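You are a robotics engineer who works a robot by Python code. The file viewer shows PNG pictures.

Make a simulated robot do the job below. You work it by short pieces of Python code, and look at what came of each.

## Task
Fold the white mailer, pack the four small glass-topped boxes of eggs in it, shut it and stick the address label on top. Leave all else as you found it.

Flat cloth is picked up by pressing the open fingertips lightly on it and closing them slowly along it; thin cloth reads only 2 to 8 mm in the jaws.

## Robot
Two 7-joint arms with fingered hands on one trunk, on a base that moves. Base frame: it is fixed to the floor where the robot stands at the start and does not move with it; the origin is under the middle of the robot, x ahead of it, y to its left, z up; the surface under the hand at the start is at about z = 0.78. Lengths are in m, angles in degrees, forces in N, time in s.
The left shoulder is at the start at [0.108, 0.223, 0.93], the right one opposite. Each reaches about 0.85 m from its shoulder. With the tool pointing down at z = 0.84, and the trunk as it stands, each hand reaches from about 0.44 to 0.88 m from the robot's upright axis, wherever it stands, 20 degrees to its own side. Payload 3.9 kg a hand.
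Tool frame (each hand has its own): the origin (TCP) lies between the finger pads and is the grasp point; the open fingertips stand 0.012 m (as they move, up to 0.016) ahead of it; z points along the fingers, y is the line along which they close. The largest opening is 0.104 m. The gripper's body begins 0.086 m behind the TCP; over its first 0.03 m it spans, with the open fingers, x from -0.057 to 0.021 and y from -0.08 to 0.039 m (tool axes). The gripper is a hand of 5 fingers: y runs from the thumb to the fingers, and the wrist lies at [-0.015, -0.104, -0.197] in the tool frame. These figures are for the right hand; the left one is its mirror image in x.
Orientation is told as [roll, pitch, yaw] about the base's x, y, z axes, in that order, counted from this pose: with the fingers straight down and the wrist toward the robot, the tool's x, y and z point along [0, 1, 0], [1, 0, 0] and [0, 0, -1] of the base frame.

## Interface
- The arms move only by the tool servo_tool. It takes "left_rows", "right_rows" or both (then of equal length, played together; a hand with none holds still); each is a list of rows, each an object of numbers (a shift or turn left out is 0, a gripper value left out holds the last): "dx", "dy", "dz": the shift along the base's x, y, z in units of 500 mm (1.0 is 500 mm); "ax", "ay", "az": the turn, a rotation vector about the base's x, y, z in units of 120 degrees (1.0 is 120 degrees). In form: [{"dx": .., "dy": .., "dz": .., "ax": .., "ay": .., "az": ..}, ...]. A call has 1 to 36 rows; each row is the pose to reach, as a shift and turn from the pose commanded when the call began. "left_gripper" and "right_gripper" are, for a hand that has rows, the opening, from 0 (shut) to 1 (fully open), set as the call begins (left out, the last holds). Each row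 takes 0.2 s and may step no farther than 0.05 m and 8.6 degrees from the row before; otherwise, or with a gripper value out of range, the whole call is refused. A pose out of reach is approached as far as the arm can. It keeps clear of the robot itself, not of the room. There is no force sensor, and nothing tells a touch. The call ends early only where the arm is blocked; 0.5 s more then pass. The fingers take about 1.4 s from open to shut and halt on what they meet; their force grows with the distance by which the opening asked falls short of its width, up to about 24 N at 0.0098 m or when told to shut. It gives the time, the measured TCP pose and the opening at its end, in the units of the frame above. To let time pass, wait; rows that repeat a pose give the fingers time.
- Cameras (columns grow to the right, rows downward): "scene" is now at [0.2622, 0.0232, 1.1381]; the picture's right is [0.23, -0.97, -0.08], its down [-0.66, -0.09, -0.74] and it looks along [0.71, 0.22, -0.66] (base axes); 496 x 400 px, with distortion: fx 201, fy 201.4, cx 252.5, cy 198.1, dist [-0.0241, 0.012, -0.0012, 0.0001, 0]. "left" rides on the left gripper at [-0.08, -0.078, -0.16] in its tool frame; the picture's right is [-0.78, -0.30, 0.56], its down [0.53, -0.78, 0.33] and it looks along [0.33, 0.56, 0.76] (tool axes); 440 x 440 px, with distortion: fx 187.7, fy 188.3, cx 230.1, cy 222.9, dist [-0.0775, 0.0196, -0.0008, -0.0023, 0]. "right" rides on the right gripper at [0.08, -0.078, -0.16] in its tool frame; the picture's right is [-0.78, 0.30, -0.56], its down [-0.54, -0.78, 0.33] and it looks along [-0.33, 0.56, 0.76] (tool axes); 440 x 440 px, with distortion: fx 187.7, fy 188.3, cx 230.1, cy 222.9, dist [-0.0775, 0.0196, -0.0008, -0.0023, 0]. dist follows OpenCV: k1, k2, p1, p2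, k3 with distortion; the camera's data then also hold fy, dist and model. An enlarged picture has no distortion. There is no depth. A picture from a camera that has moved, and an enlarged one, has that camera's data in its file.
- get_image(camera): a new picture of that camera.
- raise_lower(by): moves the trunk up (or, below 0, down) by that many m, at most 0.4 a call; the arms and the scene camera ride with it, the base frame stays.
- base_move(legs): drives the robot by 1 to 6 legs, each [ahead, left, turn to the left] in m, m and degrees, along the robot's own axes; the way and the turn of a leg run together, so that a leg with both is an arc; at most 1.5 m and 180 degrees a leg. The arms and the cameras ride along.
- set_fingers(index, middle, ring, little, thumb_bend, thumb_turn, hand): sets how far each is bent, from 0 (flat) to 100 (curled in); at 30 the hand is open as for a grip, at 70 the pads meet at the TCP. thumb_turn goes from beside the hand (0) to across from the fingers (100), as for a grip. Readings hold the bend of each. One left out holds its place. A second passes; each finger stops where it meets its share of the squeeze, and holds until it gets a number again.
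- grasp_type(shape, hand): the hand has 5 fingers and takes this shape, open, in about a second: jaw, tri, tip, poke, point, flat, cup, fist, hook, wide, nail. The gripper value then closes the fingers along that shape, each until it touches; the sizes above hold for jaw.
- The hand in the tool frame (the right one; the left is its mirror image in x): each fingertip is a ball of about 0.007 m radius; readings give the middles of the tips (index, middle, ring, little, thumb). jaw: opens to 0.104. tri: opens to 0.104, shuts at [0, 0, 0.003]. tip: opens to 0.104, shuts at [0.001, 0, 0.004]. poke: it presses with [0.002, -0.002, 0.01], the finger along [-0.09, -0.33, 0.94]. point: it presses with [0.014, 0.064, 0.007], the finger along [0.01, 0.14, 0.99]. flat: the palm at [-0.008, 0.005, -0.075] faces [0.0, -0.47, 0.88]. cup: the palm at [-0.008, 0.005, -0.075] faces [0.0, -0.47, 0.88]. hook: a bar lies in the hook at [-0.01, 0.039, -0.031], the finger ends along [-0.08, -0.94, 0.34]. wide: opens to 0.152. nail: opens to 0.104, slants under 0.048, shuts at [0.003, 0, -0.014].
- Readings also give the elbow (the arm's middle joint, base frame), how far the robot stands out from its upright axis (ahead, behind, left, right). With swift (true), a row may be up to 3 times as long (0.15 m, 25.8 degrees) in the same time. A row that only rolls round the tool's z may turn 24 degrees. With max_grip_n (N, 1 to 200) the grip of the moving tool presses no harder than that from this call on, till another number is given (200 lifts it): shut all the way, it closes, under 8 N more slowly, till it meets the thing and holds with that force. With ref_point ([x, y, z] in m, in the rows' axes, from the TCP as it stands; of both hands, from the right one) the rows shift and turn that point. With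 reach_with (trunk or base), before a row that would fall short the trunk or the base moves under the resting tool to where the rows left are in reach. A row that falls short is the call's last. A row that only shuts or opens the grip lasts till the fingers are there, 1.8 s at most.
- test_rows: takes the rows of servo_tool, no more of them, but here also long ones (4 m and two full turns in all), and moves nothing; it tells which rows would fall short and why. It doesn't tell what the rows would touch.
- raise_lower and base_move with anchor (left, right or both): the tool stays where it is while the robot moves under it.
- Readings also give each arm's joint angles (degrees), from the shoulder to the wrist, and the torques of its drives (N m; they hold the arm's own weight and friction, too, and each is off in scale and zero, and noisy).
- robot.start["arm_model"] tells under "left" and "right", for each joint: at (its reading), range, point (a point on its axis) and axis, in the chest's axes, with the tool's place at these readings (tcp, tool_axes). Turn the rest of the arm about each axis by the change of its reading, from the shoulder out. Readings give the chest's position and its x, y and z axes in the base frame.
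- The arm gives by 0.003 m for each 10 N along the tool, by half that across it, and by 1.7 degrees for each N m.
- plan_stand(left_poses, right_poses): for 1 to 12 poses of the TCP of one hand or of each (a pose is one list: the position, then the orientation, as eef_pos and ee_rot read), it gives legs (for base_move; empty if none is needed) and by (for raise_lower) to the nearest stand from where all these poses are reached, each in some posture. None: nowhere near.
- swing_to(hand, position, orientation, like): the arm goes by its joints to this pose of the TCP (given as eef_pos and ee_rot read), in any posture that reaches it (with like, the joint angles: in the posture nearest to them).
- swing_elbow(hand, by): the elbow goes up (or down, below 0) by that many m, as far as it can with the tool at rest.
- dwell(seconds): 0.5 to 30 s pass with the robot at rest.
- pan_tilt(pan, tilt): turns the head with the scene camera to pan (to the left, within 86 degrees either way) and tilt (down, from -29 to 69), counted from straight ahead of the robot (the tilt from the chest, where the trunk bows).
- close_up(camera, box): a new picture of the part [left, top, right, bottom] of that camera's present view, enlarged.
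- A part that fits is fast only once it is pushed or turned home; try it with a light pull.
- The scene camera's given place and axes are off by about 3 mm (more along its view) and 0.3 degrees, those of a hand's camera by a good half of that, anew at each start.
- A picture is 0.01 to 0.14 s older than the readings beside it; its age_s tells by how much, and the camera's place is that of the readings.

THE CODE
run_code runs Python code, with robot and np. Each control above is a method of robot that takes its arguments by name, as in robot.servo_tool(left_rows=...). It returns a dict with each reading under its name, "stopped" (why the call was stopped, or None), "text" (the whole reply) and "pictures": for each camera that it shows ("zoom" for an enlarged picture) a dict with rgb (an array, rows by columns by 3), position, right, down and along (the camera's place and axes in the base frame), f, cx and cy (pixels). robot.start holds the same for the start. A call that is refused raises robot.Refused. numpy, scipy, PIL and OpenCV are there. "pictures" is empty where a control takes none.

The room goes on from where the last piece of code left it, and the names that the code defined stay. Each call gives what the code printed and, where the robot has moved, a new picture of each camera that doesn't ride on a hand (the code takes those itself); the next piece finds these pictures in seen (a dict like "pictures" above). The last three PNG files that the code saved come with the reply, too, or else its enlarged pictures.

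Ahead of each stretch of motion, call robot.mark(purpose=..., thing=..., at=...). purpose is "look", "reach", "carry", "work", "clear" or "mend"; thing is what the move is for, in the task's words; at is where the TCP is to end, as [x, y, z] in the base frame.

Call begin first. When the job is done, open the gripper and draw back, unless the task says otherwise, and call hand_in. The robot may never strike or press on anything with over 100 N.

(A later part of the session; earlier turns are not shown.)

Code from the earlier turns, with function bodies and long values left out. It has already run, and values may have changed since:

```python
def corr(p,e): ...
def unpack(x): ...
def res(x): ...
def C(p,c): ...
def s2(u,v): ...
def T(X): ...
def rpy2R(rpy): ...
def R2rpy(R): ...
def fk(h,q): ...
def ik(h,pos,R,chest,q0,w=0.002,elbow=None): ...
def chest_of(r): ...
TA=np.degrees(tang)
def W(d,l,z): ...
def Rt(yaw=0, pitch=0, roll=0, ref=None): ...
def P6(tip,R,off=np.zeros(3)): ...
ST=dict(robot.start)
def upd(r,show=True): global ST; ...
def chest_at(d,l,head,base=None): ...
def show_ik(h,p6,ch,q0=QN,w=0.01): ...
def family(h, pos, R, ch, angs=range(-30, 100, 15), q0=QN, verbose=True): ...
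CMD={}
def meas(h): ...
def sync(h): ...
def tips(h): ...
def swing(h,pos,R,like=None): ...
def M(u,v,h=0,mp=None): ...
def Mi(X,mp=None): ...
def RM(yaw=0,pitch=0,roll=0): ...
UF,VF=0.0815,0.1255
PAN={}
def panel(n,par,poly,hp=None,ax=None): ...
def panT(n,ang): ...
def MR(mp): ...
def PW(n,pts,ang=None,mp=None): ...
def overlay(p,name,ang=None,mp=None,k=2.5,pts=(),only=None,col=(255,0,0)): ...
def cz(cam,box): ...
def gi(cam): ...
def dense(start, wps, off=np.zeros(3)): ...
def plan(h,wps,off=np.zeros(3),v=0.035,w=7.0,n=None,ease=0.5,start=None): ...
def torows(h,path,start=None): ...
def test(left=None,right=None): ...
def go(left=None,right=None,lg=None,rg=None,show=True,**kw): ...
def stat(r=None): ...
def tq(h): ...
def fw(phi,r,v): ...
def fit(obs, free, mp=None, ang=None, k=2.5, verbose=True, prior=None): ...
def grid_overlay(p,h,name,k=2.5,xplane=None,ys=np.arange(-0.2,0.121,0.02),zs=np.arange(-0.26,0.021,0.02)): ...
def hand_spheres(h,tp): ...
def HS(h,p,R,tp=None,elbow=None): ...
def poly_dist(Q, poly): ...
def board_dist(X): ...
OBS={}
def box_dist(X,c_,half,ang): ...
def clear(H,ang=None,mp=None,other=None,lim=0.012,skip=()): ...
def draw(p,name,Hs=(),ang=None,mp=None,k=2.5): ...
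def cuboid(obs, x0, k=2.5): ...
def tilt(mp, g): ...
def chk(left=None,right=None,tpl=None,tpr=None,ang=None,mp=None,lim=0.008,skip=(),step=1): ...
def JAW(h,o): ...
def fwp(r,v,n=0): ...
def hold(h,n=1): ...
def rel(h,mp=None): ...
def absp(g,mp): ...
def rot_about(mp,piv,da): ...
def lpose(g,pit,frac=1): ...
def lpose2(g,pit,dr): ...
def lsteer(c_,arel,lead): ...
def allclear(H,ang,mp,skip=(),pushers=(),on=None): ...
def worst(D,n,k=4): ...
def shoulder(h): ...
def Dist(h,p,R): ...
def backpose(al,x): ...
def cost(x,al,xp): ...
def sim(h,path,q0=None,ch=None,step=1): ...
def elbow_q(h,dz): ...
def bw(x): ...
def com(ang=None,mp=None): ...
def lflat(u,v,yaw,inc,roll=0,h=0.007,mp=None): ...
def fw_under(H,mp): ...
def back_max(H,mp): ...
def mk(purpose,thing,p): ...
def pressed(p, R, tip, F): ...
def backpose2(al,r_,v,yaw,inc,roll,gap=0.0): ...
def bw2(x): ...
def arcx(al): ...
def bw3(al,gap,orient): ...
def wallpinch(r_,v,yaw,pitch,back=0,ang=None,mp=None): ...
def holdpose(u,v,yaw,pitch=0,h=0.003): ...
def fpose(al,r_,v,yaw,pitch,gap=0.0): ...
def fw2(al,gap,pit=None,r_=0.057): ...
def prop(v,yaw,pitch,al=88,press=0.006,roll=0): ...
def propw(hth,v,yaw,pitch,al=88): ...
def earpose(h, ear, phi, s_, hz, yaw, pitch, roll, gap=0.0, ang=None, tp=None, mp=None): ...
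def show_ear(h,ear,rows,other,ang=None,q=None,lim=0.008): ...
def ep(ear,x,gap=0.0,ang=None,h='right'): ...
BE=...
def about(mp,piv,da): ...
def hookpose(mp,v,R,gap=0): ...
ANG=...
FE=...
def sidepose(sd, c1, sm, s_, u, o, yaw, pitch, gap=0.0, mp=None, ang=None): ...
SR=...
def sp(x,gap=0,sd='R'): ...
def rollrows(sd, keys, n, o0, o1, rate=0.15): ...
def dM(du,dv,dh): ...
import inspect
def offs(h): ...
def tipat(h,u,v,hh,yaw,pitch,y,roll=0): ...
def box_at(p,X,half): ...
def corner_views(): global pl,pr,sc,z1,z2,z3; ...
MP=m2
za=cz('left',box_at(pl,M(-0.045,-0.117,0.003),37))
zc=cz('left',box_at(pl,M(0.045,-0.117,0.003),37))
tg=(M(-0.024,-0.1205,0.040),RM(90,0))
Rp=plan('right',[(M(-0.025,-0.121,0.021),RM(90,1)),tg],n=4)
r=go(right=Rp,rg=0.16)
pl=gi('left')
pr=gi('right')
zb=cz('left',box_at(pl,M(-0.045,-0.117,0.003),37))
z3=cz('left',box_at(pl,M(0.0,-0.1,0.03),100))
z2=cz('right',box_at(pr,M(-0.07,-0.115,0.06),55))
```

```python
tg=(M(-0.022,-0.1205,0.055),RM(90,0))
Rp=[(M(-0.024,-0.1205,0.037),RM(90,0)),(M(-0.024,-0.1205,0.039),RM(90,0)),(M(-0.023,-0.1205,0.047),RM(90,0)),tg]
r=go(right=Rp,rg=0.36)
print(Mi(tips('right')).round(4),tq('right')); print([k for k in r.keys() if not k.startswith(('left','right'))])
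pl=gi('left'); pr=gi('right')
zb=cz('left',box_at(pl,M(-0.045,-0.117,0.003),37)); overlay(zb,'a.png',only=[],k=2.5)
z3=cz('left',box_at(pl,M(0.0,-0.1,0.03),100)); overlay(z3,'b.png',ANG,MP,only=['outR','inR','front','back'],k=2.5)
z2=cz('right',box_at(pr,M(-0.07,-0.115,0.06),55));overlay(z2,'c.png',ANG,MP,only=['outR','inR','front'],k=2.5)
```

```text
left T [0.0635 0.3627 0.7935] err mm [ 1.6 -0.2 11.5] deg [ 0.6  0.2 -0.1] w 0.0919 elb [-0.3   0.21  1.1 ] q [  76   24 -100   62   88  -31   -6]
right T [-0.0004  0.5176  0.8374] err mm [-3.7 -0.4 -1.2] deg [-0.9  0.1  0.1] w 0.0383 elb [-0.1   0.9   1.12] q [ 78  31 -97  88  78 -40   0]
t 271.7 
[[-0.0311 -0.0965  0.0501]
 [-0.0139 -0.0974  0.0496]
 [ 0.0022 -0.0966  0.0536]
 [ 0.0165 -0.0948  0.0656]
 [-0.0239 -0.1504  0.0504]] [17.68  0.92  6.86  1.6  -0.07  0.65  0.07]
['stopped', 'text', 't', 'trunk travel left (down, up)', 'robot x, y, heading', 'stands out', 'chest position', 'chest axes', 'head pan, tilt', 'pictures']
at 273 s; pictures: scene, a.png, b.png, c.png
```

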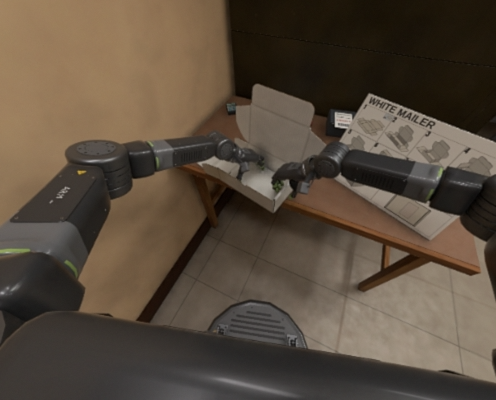

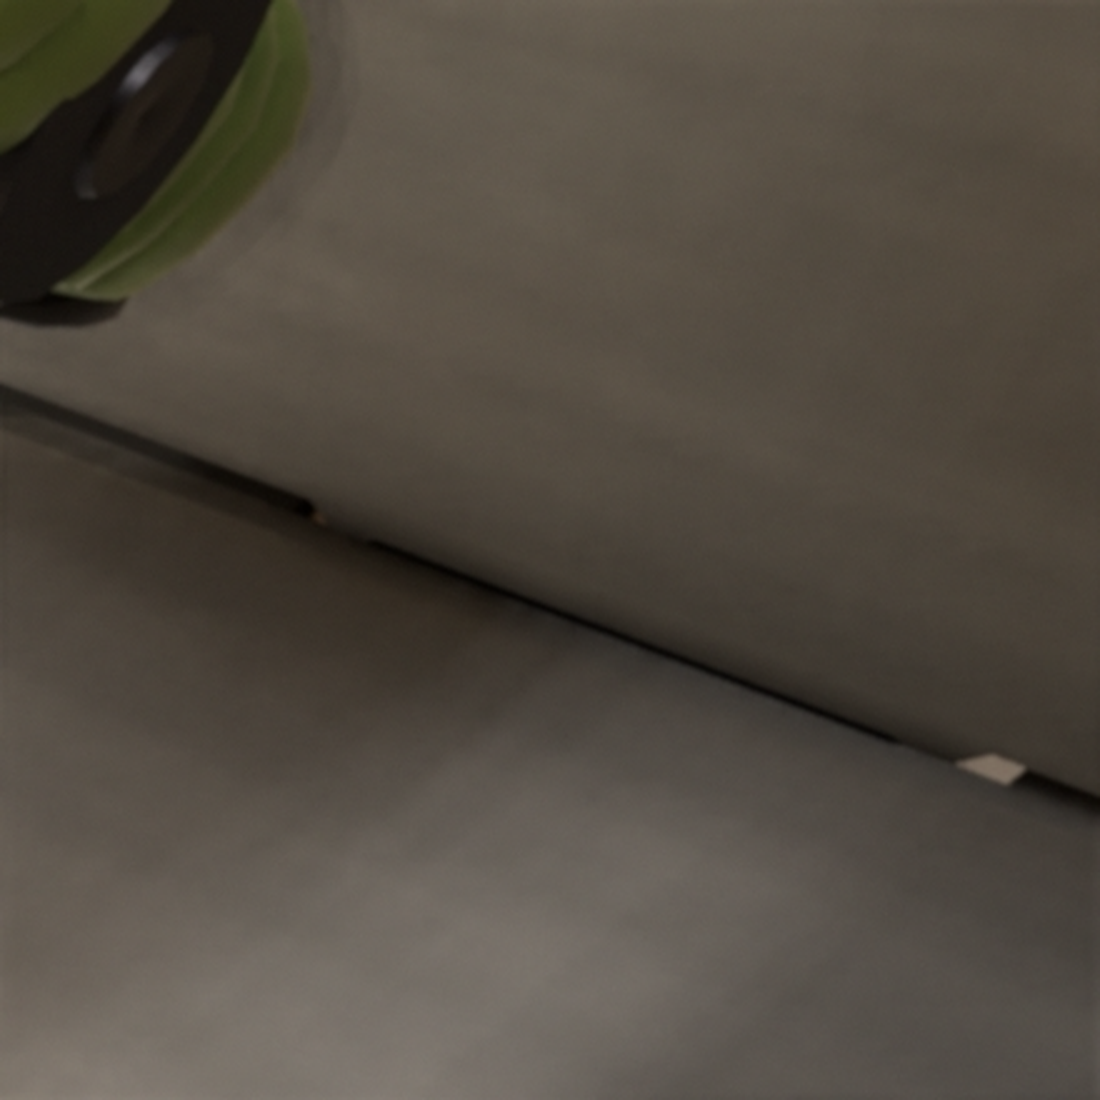

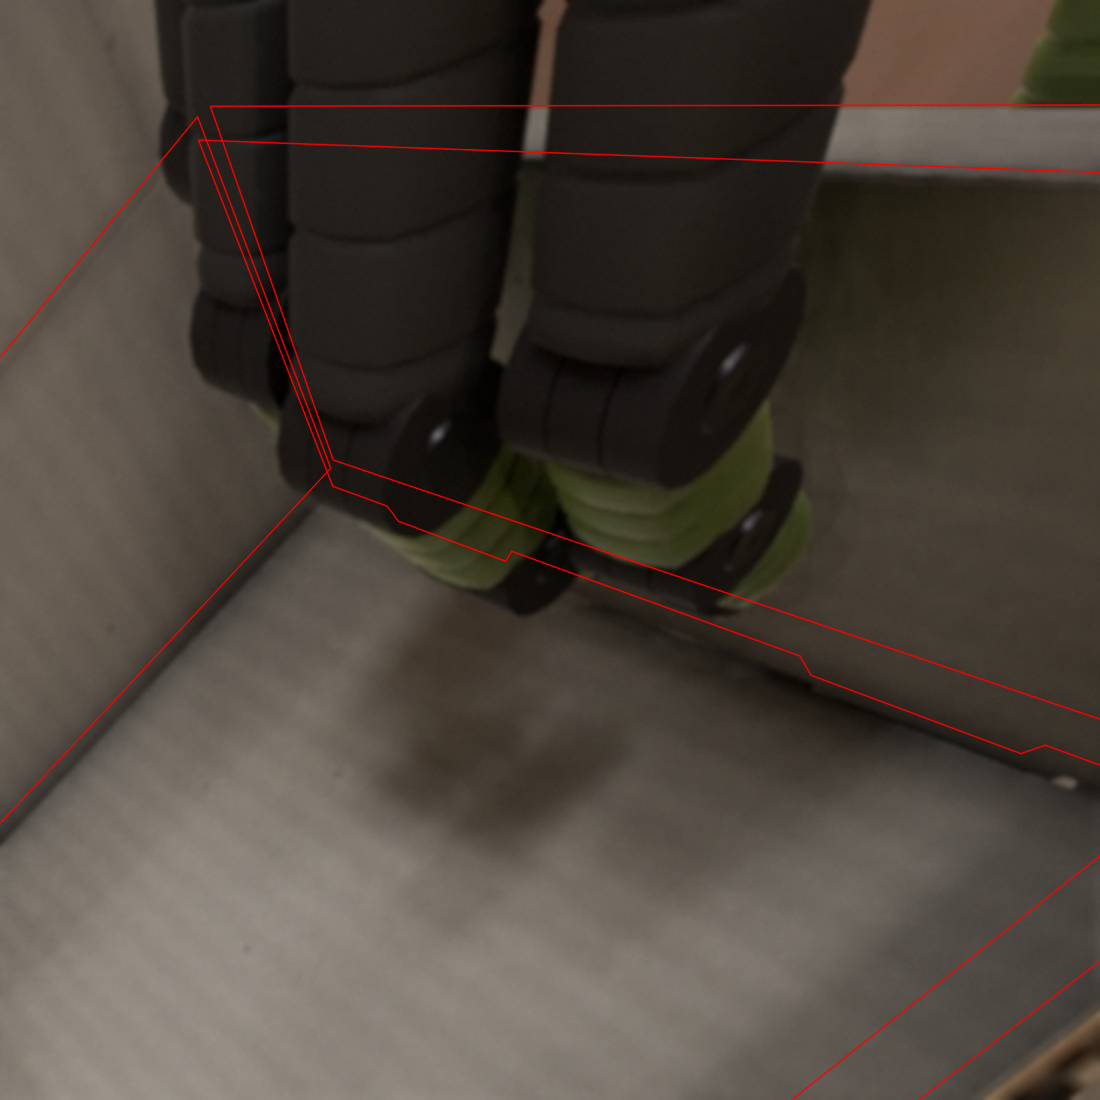

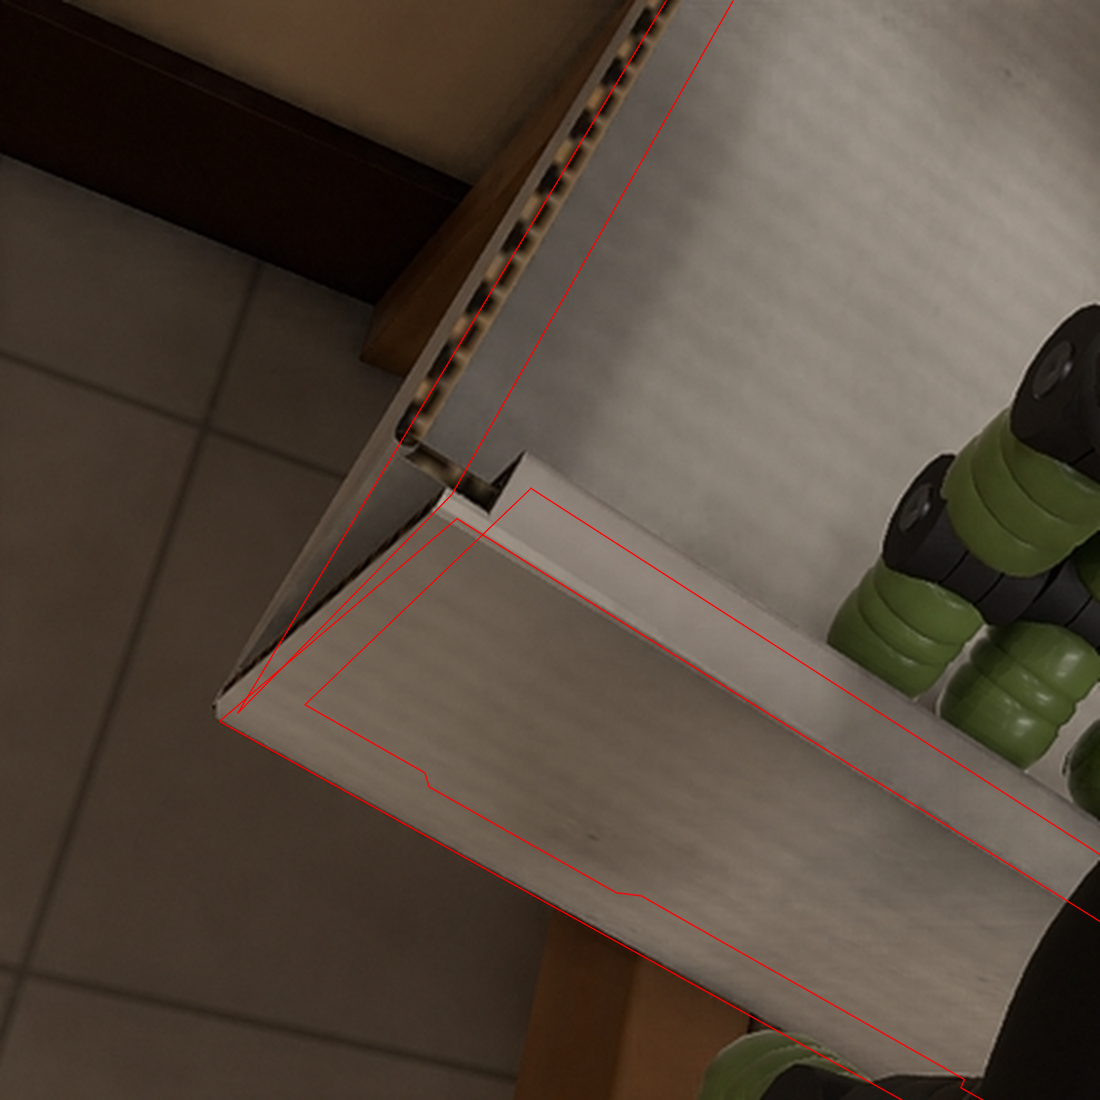

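```python
ANG.update(outR=90,stR=88,inR=92,front=85,back=85,feR=90,beR=90)
MP['c']=MP['c']+dM(0,0.001,0)
def mirror(x): return (x[0],x[1],x[2],-x[3],x[4],-x[5])
BEL=[mirror(x) for x in BE]; FEL=[mirror(x) for x in FE]
SL=[(x[0],x[1],x[2],x[3],x[4],-x[5],x[6]) for x in SR]
def mkmp(d,l,psi): return dict(c=W(d,l,0.7836),a=TA+psi,p=0,r=0)
mp0=mkmp(0.12,0.45,55)
def tobox(p,R,mp): Rm=MR(mp); return Rm.T@(p-mp['c']),Rm.T@R
def frombox(k,mp): Rm=MR(mp); return mp['c']+Rm@k[0],Rm@k[1]
KL=[tobox(*earpose('left','beL',*BEL[i],mp=mp0)[:2],mp0) for i in(0,3,6)]+[tobox(*earpose('left','feL',*FEL[i],mp=mp0)[:2],mp0) for i in(0,3,6)]+[tobox(*sidepose('L',*SL[i],mp=mp0)[:2],mp0) for i in(0,3,6,9,11)]
for k in KL: print(k[0].round(3),end=' ')
print()
ch=chest_of(ST)
def best(h,p,R,ch,angs=(15,30,45,60,75)):
    o=family(h,p,R,ch,angs=angs,verbose=False)
    ok={a:v for a,v in o.items() if v[1]<0.002 and v[2]<1}
    return ok
for (d,l,psi) in[(0.12,0.45,50),(0.12,0.44,65),(0.13,0.42,80)]:
    mp=mkmp(d,l,psi); print('---',d,l,psi)
    for k in KL:
        p,R=frombox(k,mp); ok=best('left',p,R,ch,angs=(15,40,65))
        print(' | '.join('%d: l%.2f %s'%(a,T(v[3][3])[1],v[0].round().astype(int)[[2,3,4,5,6]]) for a,v in ok.items()))
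```

```text
[0.097 0.188 0.024] [0.039 0.159 0.022] [0.029 0.08  0.02 ] [-0.127  0.188  0.026] [-0.026  0.163  0.025] [-0.042  0.075  0.022] [-0.058  0.278 -0.064] [-0.046  0.243  0.056] [-0.032  0.125  0.096] [-0.031  0.109  0.051] [-0.031  0.122  0.033] 
--- 0.12 0.45 50

15: l0.21 [-34  69 100 -39 -65] | 40: l0.23 [-26  69  93 -43 -64] | 65: l0.19 [-43  69 110 -34 -67]
15: l0.34 [-22  80  16 -35 -16] | 40: l0.27 [-42  80  10 -32  12] | 65: l0.22 [-65  80   2 -30  42]
15: l0.34 [-31 117 -27 -40  35] | 40: l0.25 [-51 117 -34 -51  61] | 65: l0.19 [-76 117 -34 -62  81]
15: l0.29 [-15  94  58 -38 -39] | 40: l0.24 [-26  94  58 -29 -29] | 65: l0.18 [-51  94  45 -14   2]
15: l0.28 [-33  58  90 -57 -61] | 40: l0.27 [-37  58  94 -55 -61] | 65: l0.24 [-53  58 109 -47 -63]
15: l0.27 [-21  52 -15  68  37] | 40: l0.29 [-11  52 -26  70  42] | 65: l0.25 [-32  52  -3  67  32]
15: l0.20 [-22  94 -40  30  77] | 40: l0.24 [-10  94 -59  38  90] | 65: l0.19 [-24  94 -37  29  75]
15: l0.25 [-23  91  73 -50 -43] | 40: l0.23 [-29  91  76 -45 -41] | 65: l0.17 [-52  91  89 -28 -38]
15: l0.28 [-26  80  54 -68 -34] | 40: l0.25 [-36  80  60 -62 -30] | 65: l0.20 [-56  80  71 -49 -23]
15: l0.26 [-36  77  53 -71 -28] | 40: l0.26 [-39  77  55 -69 -27] | 65: l0.21 [-58  77  67 -58 -20]
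--- 0.12 0.44 65
15: l0.21 [-27  52 108 -63 -66] | 40: l0.21 [-23  52 104 -65 -66] | 65: l0.18 [-43  52 123 -57 -70]
15: l0.29 [-12  90  58 -40 -38] | 40: l0.24 [-25  90  60 -29 -28] | 65: l0.18 [-48  90  53 -15  -3]
15: l0.36 [-27  85 -15 -42  17] | 40: l0.29 [-46  85 -15 -46  39] | 65: l0.24 [-65  85 -13 -50  57]
15: l0.35 [-53 112 -51 -67  61] | 40: l0.28 [-71 112 -43 -81  75] | 65: l0.25 [-94 112 -31 -94  91]
15: l0.34 [-18 105  18 -34  -6] | 40: l0.25 [-36 105   1 -31  30] | 65: l0.19 [-59 105 -16 -33  65]
15: l0.30 [-27  74  69 -47 -39] | 40: l0.26 [-38  74  76 -40 -36] | 65: l0.22 [-58  74  89 -27 -33]
15: l0.36 [-10  72 -16  54  25] | 40: l0.32 [-21  72  -1  53  15] | 65: l0.28 [-37  72  20  54   2]
15: l0.25 [-20 111 -60   7  86] | 40: l0.27 [-17 111 -72  10  96] | 65: l0.24 [-23 111 -30   4  58]
15: l0.33 [-15 104  42 -51 -25] | 40: l0.24 [-33 104  41 -38  -4] | 65: l0.17 [-58 104  29 -27  26]
15: l0.29 [-28  91  36 -66 -12] | 40: l0.25 [-39  91  41 -60  -4] | 65: l0.20 [-61  91  48 -48  11]
15: l0.27 [-37  87  38 -71  -6] | 40: l0.26 [-41  87  41 -68  -3] | 65: l0.21 [-62  87  50 -58   8]
--- 0.13 0.42 80
15: l0.23 [-14  80  89 -49 -44] | 40: l0.22 [-15  80  90 -48 -44] | 65: l0.18 [-32  80 105 -36 -46]
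15: l0.34 [-13 100  23 -35  -8] | 40: l0.25 [-31 100   9 -30  25] | 65: l0.18 [-57 100 -11 -30  65]
15: l0.37 [-33  82 -34 -54  39] | 40: l0.31 [-50  82 -26 -61  54] | 65: l0.26 [-74  82 -15 -68  72]
15: l0.40 [-61  96 -57 -86  72] | 40: l0.35 [ -79   96  -41 -101   84] | 65: l0.33 [ -96   96  -23 -110   99]
15: l0.35 [-31 106 -24 -42  37] | 40: l0.26 [-50 106 -27 -51  62] | 65: l0.21 [-73 106 -26 -59  82]
15: l0.34 [-21  80  43 -42 -20] | 40: l0.27 [-41  80  46 -31  -2] | 65: l0.22 [-64  80  39 -21  25]
15: l0.37 [-30  76  23  51 -16] | 40: l0.31 [-49  76  46  58 -29] | 65: l0.27 [-70  76  65  69 -37]
15: l0.36 [-21 116 -39  -9  46] | 40: l0.27 [-37 116 -67 -25  85] | 65: l0.19 [-66 116 -67 -46 101]
15: l0.34 [-23 107  11 -48   4] | 40: l0.25 [-42 107   6 -45  31] | 65: l0.18 [-66 107  -2 -44  60]
15: l0.32 [-30  93  18 -67   6] | 40: l0.27 [-43  93  23 -62  19] | 65: l0.22 [-63  93  29 -56  35]
15: l0.32 [-33  88  21 -75   8] | 40: l0.27 [-45  88  28 -71  17] | 65: l0.23 [-64  88  37 -63  31]
at 273 s; pictures: none, as the robot has not moved
```

```python
MPB=mkmp(0.12,0.44,65)
def lerpmp(a,b,t): return dict(c=a['c']+(b['c']-a['c'])*t,a=a['a']+(b['a']-a['a'])*t,p=0,r=0)
def fpinch(mp,v=0.05,h=0.045,pitch=0,yaw=0,du=0): return M(-UF-0.0015-h*np.cos(np.radians(85))+du,v,h,mp),Rt(yaw,pitch,0,ref=mp['a'])
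for pitch in(0,10):
    path=[fpinch(lerpmp(MP,MPB,t),pitch=pitch) for t in np.linspace(0,1,13)]
    print('pitch',pitch); sim('left',path,step=3)
for t in np.linspace(0,1,6):
    mp=lerpmp(MP,MPB,t); 
    pts=np.concatenate([PW(n,PAN[n]['poly'],ANG,mp) for n in PAN]); Tp=T(pts)
    ob={k:round(float(box_dist(pts,*v).min()),3) for k,v in OBS.items()}
    print(round(t,1),'board',board_dist(pts).min().round(3),'minl',Tp[:,1].min().round(3),ob,'com',T(com(ANG,mp)[0]))
for yh in(10,-10,-25):
    p,R=M(0,-0.04,0.009,MPB),Rt(yh,0,0,ref=MPB['a'])
    print('holder',yh); ok=best('right',p,R,ch,angs=(15,40,65))
    print(' | '.join('%d: %s %s'%(a,T(v[3][3]).round(2),v[0].round().astype(int)) for a,v in ok.items()))
    H=HS('right',p,R,JAW('right',1),ok[40][3][3]); print(clear(H,{**ANG,'front':90,'back':90},MPB,lim=0.015,skip=('floor',)))
    for k in KL:
        pl_,Rl_=frombox(k,MPB); Hl=HS('left',pl_,Rl_,JAW('left',0.3))
        D=(np.linalg.norm(H[1][:,None]-Hl[1][None],axis=-1)-H[2][:,None]-Hl[2][None]); print(round(D.min(),3),end=' ')
    print()
```

```text
pitch 0
0 [ 75.  41. -95.  91.  58. -42.  32.] [-0.37  0.14  1.11] 
3 [ 71.  35. -91.  97.  38. -60.  64.] [-0.35  0.17  1.09] 
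6 [ 69.  24. -89.  94.  32. -78.  85.] [-0.31  0.22  1.07] 
9 [ 69.  10. -86.  81.  31. -92. 100.] [-0.27  0.29  1.06] 
12 [ 69.  -8. -83.  56.  31. -98. 110.] [-0.24  0.38  1.06] 
min elbow l 0.144
pitch 10
0 [  84.   35. -104.   84.   73.  -46.   27.] [-0.33  0.16  1.14] 
3 [  83.   31. -103.   89.   58.  -57.   60.] [-0.31  0.18  1.14] 
6 [  82.   22. -102.   87.   53.  -70.   85.] [-0.28  0.22  1.13] 
9 [ 80.  10. -99.  76.  54. -81. 102.] [-0.25  0.28  1.12] 
12 [ 79.  -5. -97.  55.  57. -88. 113.] [-0.23  0.36  1.11] 
min elbow l 0.163
0.0 board 0.123 minl 0.113 {'blue': 0.168, 'red': 0.333, 'black': 0.229} com [0.0849 0.3996 0.8543]
0.2 board 0.094 minl 0.125 {'blue': 0.121, 'red': 0.317, 'black': 0.282} com [0.0962 0.3984 0.8543]
0.4 board 0.09 minl 0.128 {'blue': 0.089, 'red': 0.272, 'black': 0.325} com [0.1052 0.3981 0.8543]
0.6 board 0.094 minl 0.15 {'blue': 0.07, 'red': 0.23, 'black': 0.371} com [0.1124 0.3993 0.8543]
0.8 board 0.068 minl 0.192 {'blue': 0.067, 'red': 0.196, 'black': 0.382} com [0.1181 0.4024 0.8543]
1.0 board 0.041 minl 0.253 {'blue': 0.066, 'red': 0.182, 'black': 0.349} com [0.1229 0.4078 0.8543]
holder 10

Traceback (most recent call last):
  File "code163", line 16, in <module>
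    H=HS('right',p,R,JAW('right',1),ok[40][3][3]); print(clear(H,{**ANG,'front':90,'back':90},MPB,lim=0.015,skip=('floor',)))
                                    ~~^^^^
KeyError: 40
at 273 s; pictures: none, as the robot has not moved
```

```python
MPB=mkmp(0.09,0.45,62)
for t in np.linspace(0,1,6):
    mp=lerpmp(MP,MPB,t); 
    pts=np.concatenate([PW(n,PAN[n]['poly'],ANG,mp) for n in PAN]); Tp=T(pts)
    ob={k:round(float(box_dist(pts,*v).min()),3) for k,v in OBS.items()}
    print(round(t,1),'board',board_dist(pts).min().round(3),'minl',Tp[:,1].min().round(3),ob,'com',T(com(ANG,mp)[0]))
for yh,pi,vv in((10,0,-0.035),(-10,0,-0.035),(-20,0,-0.03)):
    p,R=M(0,vv,0.009,MPB),Rt(yh,pi,0,ref=MPB['a'])
    print('holder',yh,T(p)); ok=best('right',p,R,ch,angs=(15,40,65))
    print(' | '.join('%d: %s %s'%(a,T(v[3][3]).round(2),v[0].round().astype(int)) for a,v in ok.items()))
    H=HS('right',p,R,JAW('right',1),ok[40][3][3] if 40 in ok else None); print(clear(H,{**ANG,'front':90,'back':90},MPB,lim=0.015,skip=('floor',)))
    for k in KL:
        pl_,Rl_=frombox(k,MPB); Hl=HS('left',pl_,Rl_,JAW('left',0.3))
        D=(np.linalg.norm(H[1][:,None]-Hl[1][None],axis=-1)-H[2][:,None]-Hl[2][None]); print(round(D.min(),3),end=' ')
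    print()
for k in KL:
    p,R=frombox(k,MPB); ok=best('left',p,R,ch,angs=(15,40,65))
    print(' | '.join('%d: l%.2f %s'%(a,T(v[3][3])[1],v[0].round().astype(int)[[2,3,4,5,6]]) for a,v in ok.items()))
```

```text
0.0 board 0.123 minl 0.113 {'blue': 0.168, 'red': 0.333, 'black': 0.229} com [0.0849 0.3996 0.8543]
0.2 board 0.096 minl 0.127 {'blue': 0.127, 'red': 0.324, 'black': 0.285} com [0.0903 0.4007 0.8543]
0.4 board 0.093 minl 0.132 {'blue': 0.099, 'red': 0.287, 'black': 0.334} com [0.0936 0.4026 0.8543]
0.6 board 0.099 minl 0.153 {'blue': 0.084, 'red': 0.251, 'black': 0.383} com [0.0952 0.4059 0.8543]
0.8 board 0.088 minl 0.194 {'blue': 0.079, 'red': 0.221, 'black': 0.407} com [0.0953 0.4109 0.8543]
1.0 board 0.054 minl 0.252 {'blue': 0.089, 'red': 0.206, 'black': 0.379} com [0.0946 0.418  0.8543]
holder 10 [0.1209 0.4664 0.7926]
15: [-0.14  0.74  1.02] [ 60   1 -39  35  57 -57 -42] | 40: [-0.14  0.75  1.03] [ 61   2 -43  35  60 -56 -42] | 65: [-0.13  0.76  1.04] [ 64   4 -58  35  74 -52 -39]
{'front:thumbT': 14, 'back:middle': 12, 'back:middleT': 14, 'back:ring': 10, 'back:ringT': 11, 'back:little': 14, 'back:littleT': 9, 'table:index': 12, 'table:indexT': 1, 'table:middle': 13, 'table:middleT': 1, 'table:ringT': 5, 'table:thumb': 13, 'table:thumbT': 1}
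0.171 0.139 0.059 0.143 0.139 0.056 0.291 0.192 0.071 0.065 0.077 
holder -10 [0.1209 0.4664 0.7926]
15: [-0.16  0.76  0.99] [ 54   2 -39  49  37 -56 -10] | 40: [-0.15  0.77  1.  ] [ 56   4 -45  49  42 -54  -8] | 65: [-0.13  0.78  1.02] [ 61   8 -61  49  53 -49  -1]
{'front:thumbT': 14, 'table:index': 12, 'table:indexT': 1, 'table:middle': 13, 'table:middleT': 1, 'table:ringT': 5, 'table:thumb': 13, 'table:thumbT': 1}
0.187 0.136 0.067 0.126 0.107 0.046 0.265 0.159 0.034 0.032 0.048 
holder -20 [0.1165 0.4641 0.7926]
15: [-0.16  0.76  0.98] [ 52   2 -41  53  28 -57   6] | 40: [-0.16  0.77  0.99] [ 54   4 -46  53  32 -56   9] | 65: [-0.14  0.78  1.02] [ 60   9 -63  53  43 -51  17]
{'table:index': 12, 'table:indexT': 1, 'table:middle': 13, 'table:middleT': 1, 'table:ringT': 5, 'table:thumb': 13, 'table:thumbT': 1}
0.175 0.116 0.056 0.121 0.091 0.034 0.252 0.142 0.018 0.018 0.033 
15: l0.23 [-11  55  94 -73 -65] | 40: l0.21 [-20  55 103 -69 -65] | 65: l0.19 [-35  55 117 -62 -68]
15: l0.26 [-16  94  64 -37 -38] | 40: l0.24 [-22  94  65 -32 -34] | 65: l0.17 [-46  94  63 -15 -14]
15: l0.35 [-27  91 -12 -42  13] | 40: l0.27 [-47  91 -13 -46  38] | 65: l0.22 [-69  91 -13 -50  60]
15: l0.33 [-54 117 -51 -65  61] | 40: l0.27 [-73 117 -45 -80  75] | 65: l0.23 [-93 117 -36 -92  89]
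15: l0.34 [-15 109  26 -35 -14] | 40: l0.25 [-32 109   8 -29  22] | 65: l0.18 [-58 109 -16 -31  64]
15: l0.29 [-26  80  69 -50 -40] | 40: l0.26 [-37  80  76 -42 -36] | 65: l0.21 [-58  80  89 -28 -33]
15: l0.33 [-16  73  -9  56  22] | 40: l0.33 [-14  73 -11  56  24] | 65: l0.28 [-30  73   9  56  11]
15: l0.23 [-21 113 -26   8  56] | 40: l0.28 [-11 113 -68  17  91] | 65: l0.22 [-22 113 -18   8  48]
15: l0.33 [-12 108  45 -54 -29] | 40: l0.23 [-30 108  45 -40  -9] | 65: l0.16 [-55 108  34 -26  20]
15: l0.29 [-26  97  38 -68 -15] | 40: l0.25 [-38  97  43 -61  -6] | 65: l0.19 [-61  97  48 -48  10]
15: l0.26 [-39  93  41 -71  -5] | 40: l0.25 [-40  93  42 -70  -5] | 65: l0.20 [-62  93  51 -58   8]
at 273 s; pictures: none, as the robot has not moved
```

```python
R=RM(90,0); tpm=np.array([-0.011,0.0257,0.004])
def onstrip(hh,v=-0.1185,u=0.002): return M(u,v,hh)-R@tpm,R
w=[(M(-0.018,-0.123,0.085),R),(M(-0.014,-0.130,0.100),R),onstrip(0.096),onstrip(0.086)]
Rp=plan('right',w,v=0.018)+[onstrip(0.079),onstrip(0.072),onstrip(0.070)]
mk('work','top of the right side wall, tabs into slots',Rp[-1][0])
r=go(right=Rp)
print(Mi(tips('right')).round(4),tq('right')); print([k for k in r.keys() if not k.startswith(('left','right'))])
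pl=gi('left'); pr=gi('right')
zb=cz('left',box_at(pl,M(-0.045,-0.117,0.003),37)); overlay(zb,'a.png',only=[],k=2.5)
z3=cz('left',box_at(pl,M(0.0,-0.1,0.03),100)); overlay(z3,'b.png',ANG,MP,only=['outR','inR','front','back'],k=2.5)
z2=cz('right',box_at(pr,M(-0.05,-0.115,0.06),55));overlay(z2,'c.png',ANG,MP,only=['outR','inR','front'],k=2.5)
```

```text
left T [0.0628 0.3634 0.7933] err mm [ 0.7 -0.7 11.3] deg [0.6 0.  0. ] w 0.0916 elb [-0.3   0.21  1.1 ] q [  77   25 -100   63   87  -30   -5]
right T [0.0083 0.5408 0.8692] err mm [-1.9  1.  11.6] deg [ 0.5 -0.7 -0. ] w 0.0362 elb [-0.1   0.93  1.13] q [ 81  36 -95  92  82 -41  -3]
t 275.5 
[[-0.017  -0.1217  0.0821]
 [-0.0002 -0.1199  0.0823]
 [ 0.0161 -0.1182  0.0861]
 [ 0.0304 -0.1168  0.0981]
 [-0.0101 -0.1718  0.0814]] [ 5.85  1.08 -1.49  0.19 -0.36 -1.63 -0.24]
['stopped', 'text', 't', 'trunk travel left (down, up)', 'robot x, y, heading', 'stands out', 'chest position', 'chest axes', 'head pan, tilt', 'pictures']
at 277 s; pictures: scene, a.png, b.png, c.png
```

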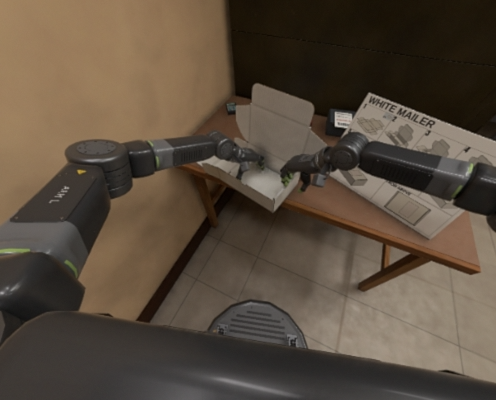

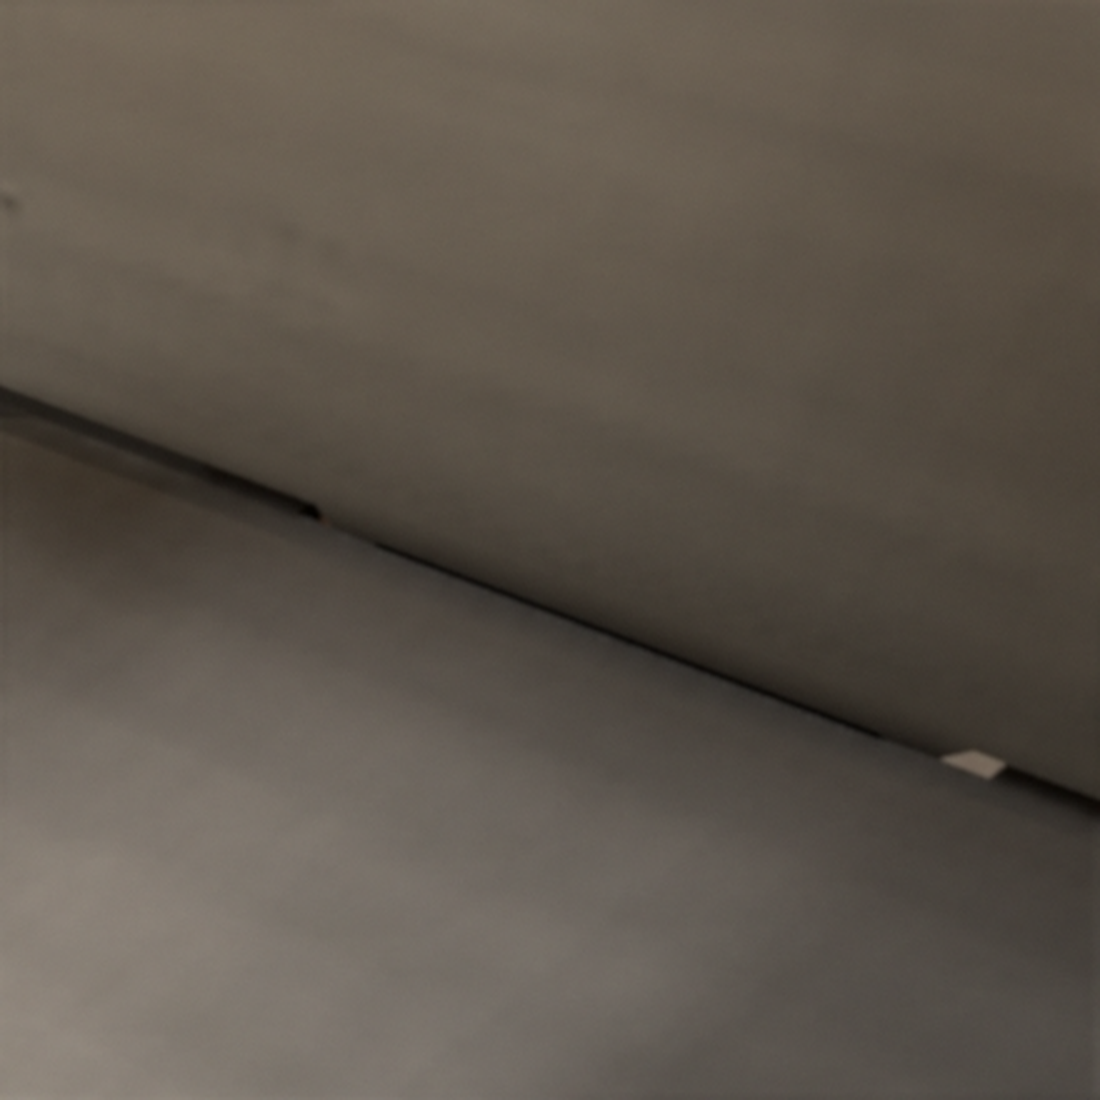

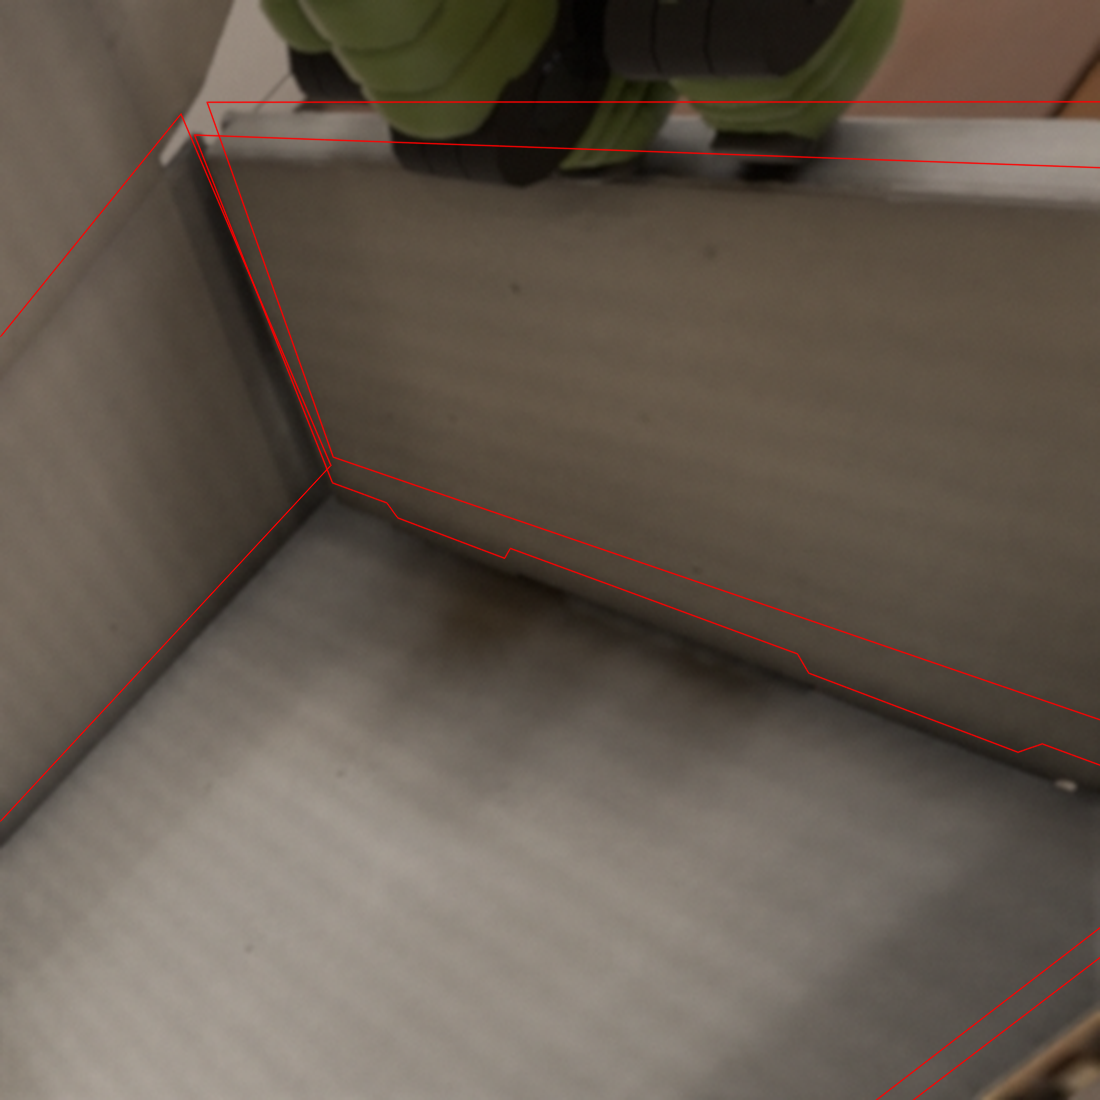

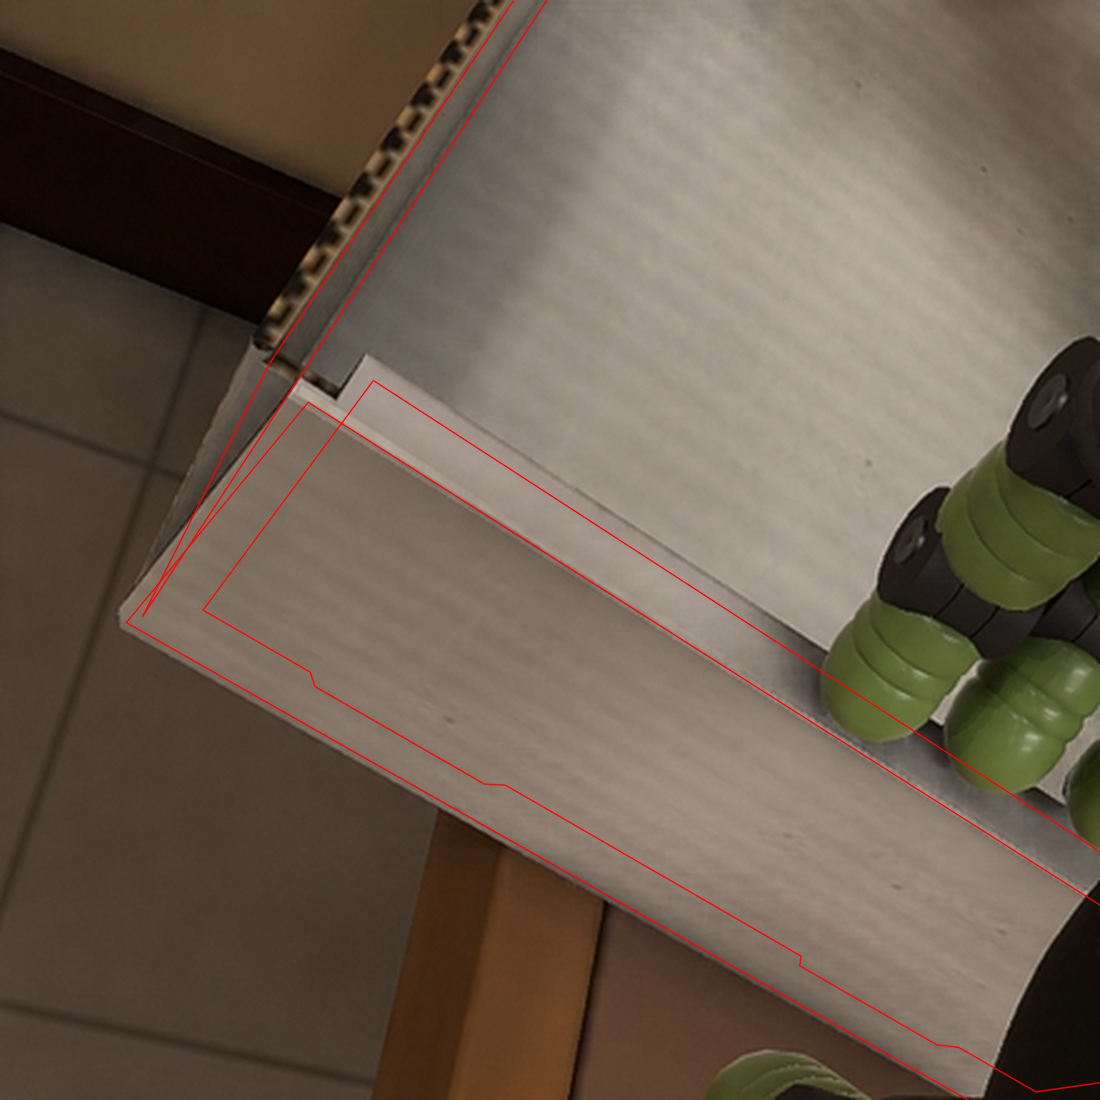

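```python
MP['c']=MP['c']+dM(0,0.001,0); ANG.update(stR=90,inR=90)
pp=fpinch(MP,v=0.045,h=0.045,pitch=4)
L=plan('left',[(M(-0.005,0.046,0.035),RM(-10,0)),(M(-0.04,0.045,0.092),RM(-4,2)),(M(-0.07,0.045,0.098),RM(0,4)),(M(-0.087,0.045,0.088),RM(0,4)),pp],v=0.03)
Rw=(W(0.02,0.76,0.93),Rt(55,-5))
Rp=plan('right',[(M(-0.012,-0.16,0.112),RM(88,0)),Rw],v=0.035)
print(len(L),len(Rp))
chk(L,Rp,tpl=JAW('left',0.5),tpr=JAW('right',0.36))
turn=[fpinch(lerpmp(MP,MPB,t),v=0.045,h=0.045,pitch=4) for t in np.linspace(0,1,7)]
Hr=HS('right',*Rw,JAW('right',1),W(-0.2,1.0,1.0))
for t,k in zip(np.linspace(0,1,7),turn): print(clear(HS('left',*k,JAW('left',0.1)),ANG,lerpmp(MP,MPB,t),Hr,lim=0.02,skip=('front',)),clear(Hr,ANG,lerpmp(MP,MPB,t),lim=0.03))
```

```text
8 9
0 {'L': {'floor:indexT': 2, 'floor:middleT': 2, 'floor:ringT': 6, 'floor:thumbT': 0, 'table:indexT': 5, 'table:middleT': 5, 'table:thumbT': 4}, 'R': {'outR:indexT': 2, 'outR:middleT': 2, 'outR:ringT': 7, 'stR:indexT': -1, 'stR:middleT': -1, 'stR:ringT': 3, 'inR:indexT': 4, 'inR:middleT': 4, 'inR:ringT': 7}}
end q {'left': array([  84.,   38., -105.,   89.,   66.,  -40.,   33.]), 'right': array([ 85.,  74., -93., 112.,  84., -39.,   1.])}
{} {}
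{} {}
{} {}
{} {}
{} {}
{} {}
{} {}
at 277 s; pictures: none, as the robot has not moved
```

```python
mk('reach','front wall of the mailer',pp[0])
r=go(left=L,right=Rp,lg=0.4,rg=1.0)
r=go(left=hold('left',1),lg=0.0)
print(Mi(tips('left')).round(4))
ps=cz('scene',[190,120,330,260]); overlay(ps,'a.png',ANG,MP,k=2.5)
```

```text
left T [-0.0245  0.3386  0.8253] err mm [-3.5  0.6 -3.3] deg [0.3 0.4 0.2] w 0.0427 elb [-0.34  0.15  1.14] q [  85   39 -107   91   64  -40   36]
right T [0.0156 0.7602 0.9277] err mm [-4.3  1.  -2.3] deg [-0.6  0.6 -0.1] w 0.0977 elb [-0.23  1.1   1.17] q [ 84  75 -94 114  82 -40   2]
t 280.0 
left T [-0.025   0.3383  0.8252] err mm [-3.9  1.  -3.4] deg [0.3 0.4 0.2] w 0.0 elb [-0.34  0.15  1.14] q [  85   39 -107   91   64  -40   36]
right T [0.0156 0.7602 0.9275] err mm [-4.3  1.1 -2.5] deg [-0.6  0.6 -0.1] w 0.0977 elb [-0.23  1.1   1.17] q [ 84  75 -94 114  82 -40   2]
t 282.4 
[[-0.0879  0.0369  0.0379]
 [-0.0877  0.0553  0.038 ]
 [-0.0893  0.0723  0.0413]
 [-0.0875  0.0869  0.0533]
 [-0.0999  0.0445  0.0391]]
at 282 s; pictures: scene, a.png
```

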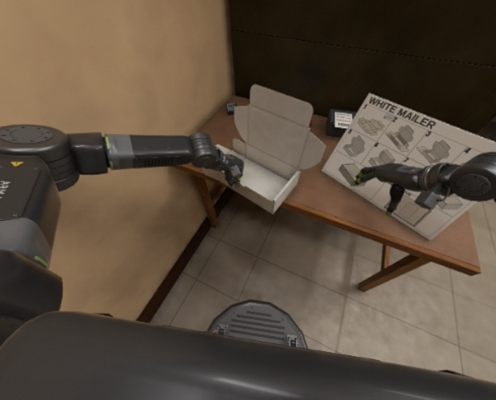

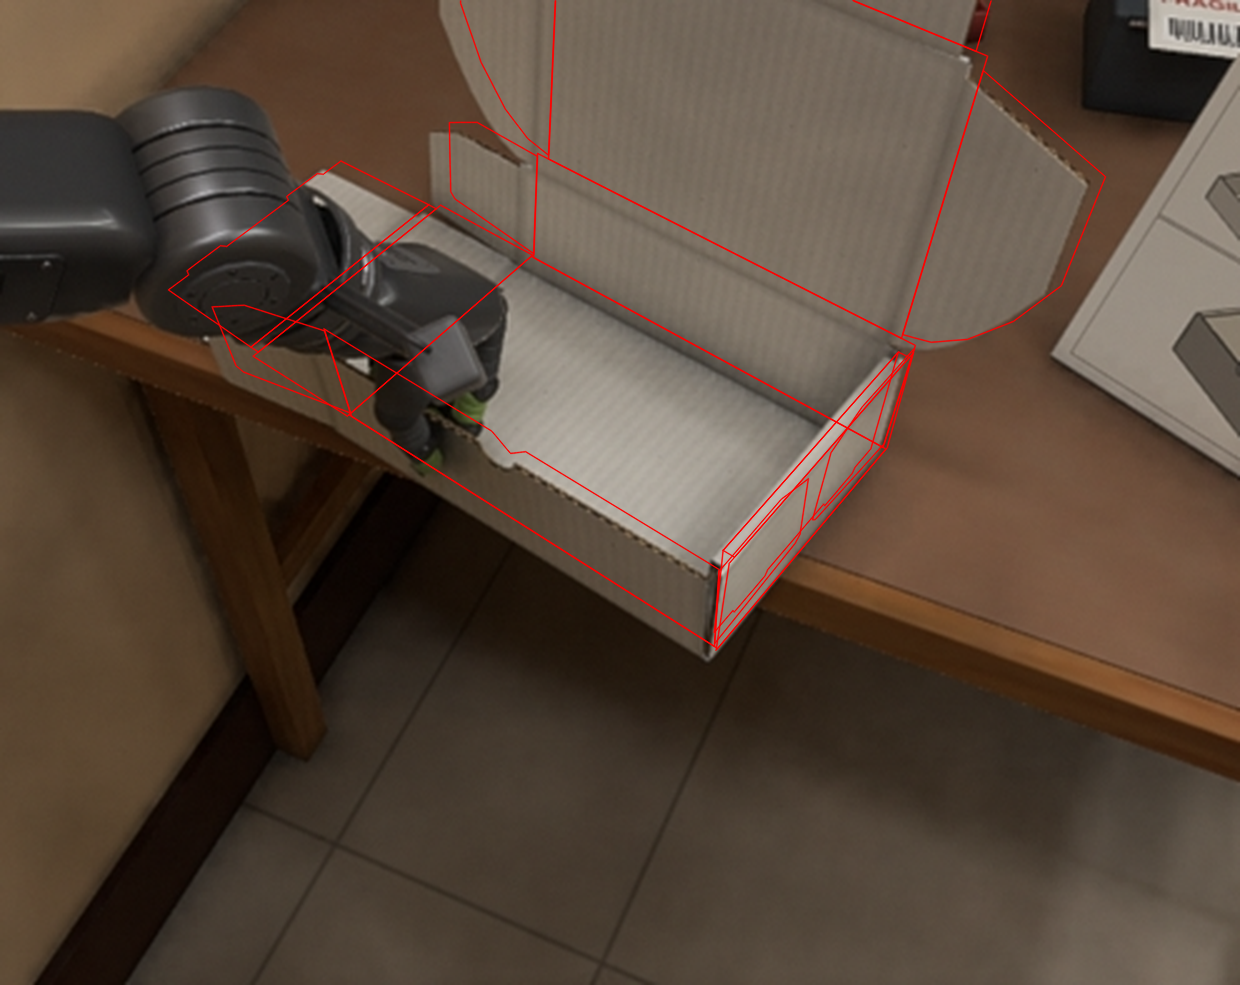

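```python
MP1=dict(MP); MPB2=mkmp(0.09,0.45,62); 
wps=[fpinch(lerpmp(MP1,MPB2,t),v=0.045,h=0.0455,pitch=4,du=0.006*t) for t in np.linspace(0,1,9)[1:]]
L=plan('left',wps,v=0.02,w=5.0)
print(len(L)); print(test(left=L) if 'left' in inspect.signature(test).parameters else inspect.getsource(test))
mk('carry','white mailer',L[-1][0])
r=go(left=L)
MP=MPB2
ps=cz('scene',[190,120,330,260]); overlay(ps,'a.png',ANG,MP,k=2.5)
```

```text
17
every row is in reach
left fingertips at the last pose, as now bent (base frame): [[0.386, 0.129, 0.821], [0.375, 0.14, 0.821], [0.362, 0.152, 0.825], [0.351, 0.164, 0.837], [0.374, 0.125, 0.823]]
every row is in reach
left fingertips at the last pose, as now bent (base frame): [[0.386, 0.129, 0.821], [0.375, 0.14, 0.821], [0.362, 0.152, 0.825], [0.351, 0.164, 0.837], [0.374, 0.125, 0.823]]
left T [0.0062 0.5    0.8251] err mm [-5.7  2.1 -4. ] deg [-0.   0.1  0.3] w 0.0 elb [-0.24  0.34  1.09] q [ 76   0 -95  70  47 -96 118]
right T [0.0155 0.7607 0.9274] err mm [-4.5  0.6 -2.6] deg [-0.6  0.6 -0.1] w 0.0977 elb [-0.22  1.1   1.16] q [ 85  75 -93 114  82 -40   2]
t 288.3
at 288 s; pictures: scene, a.png
```

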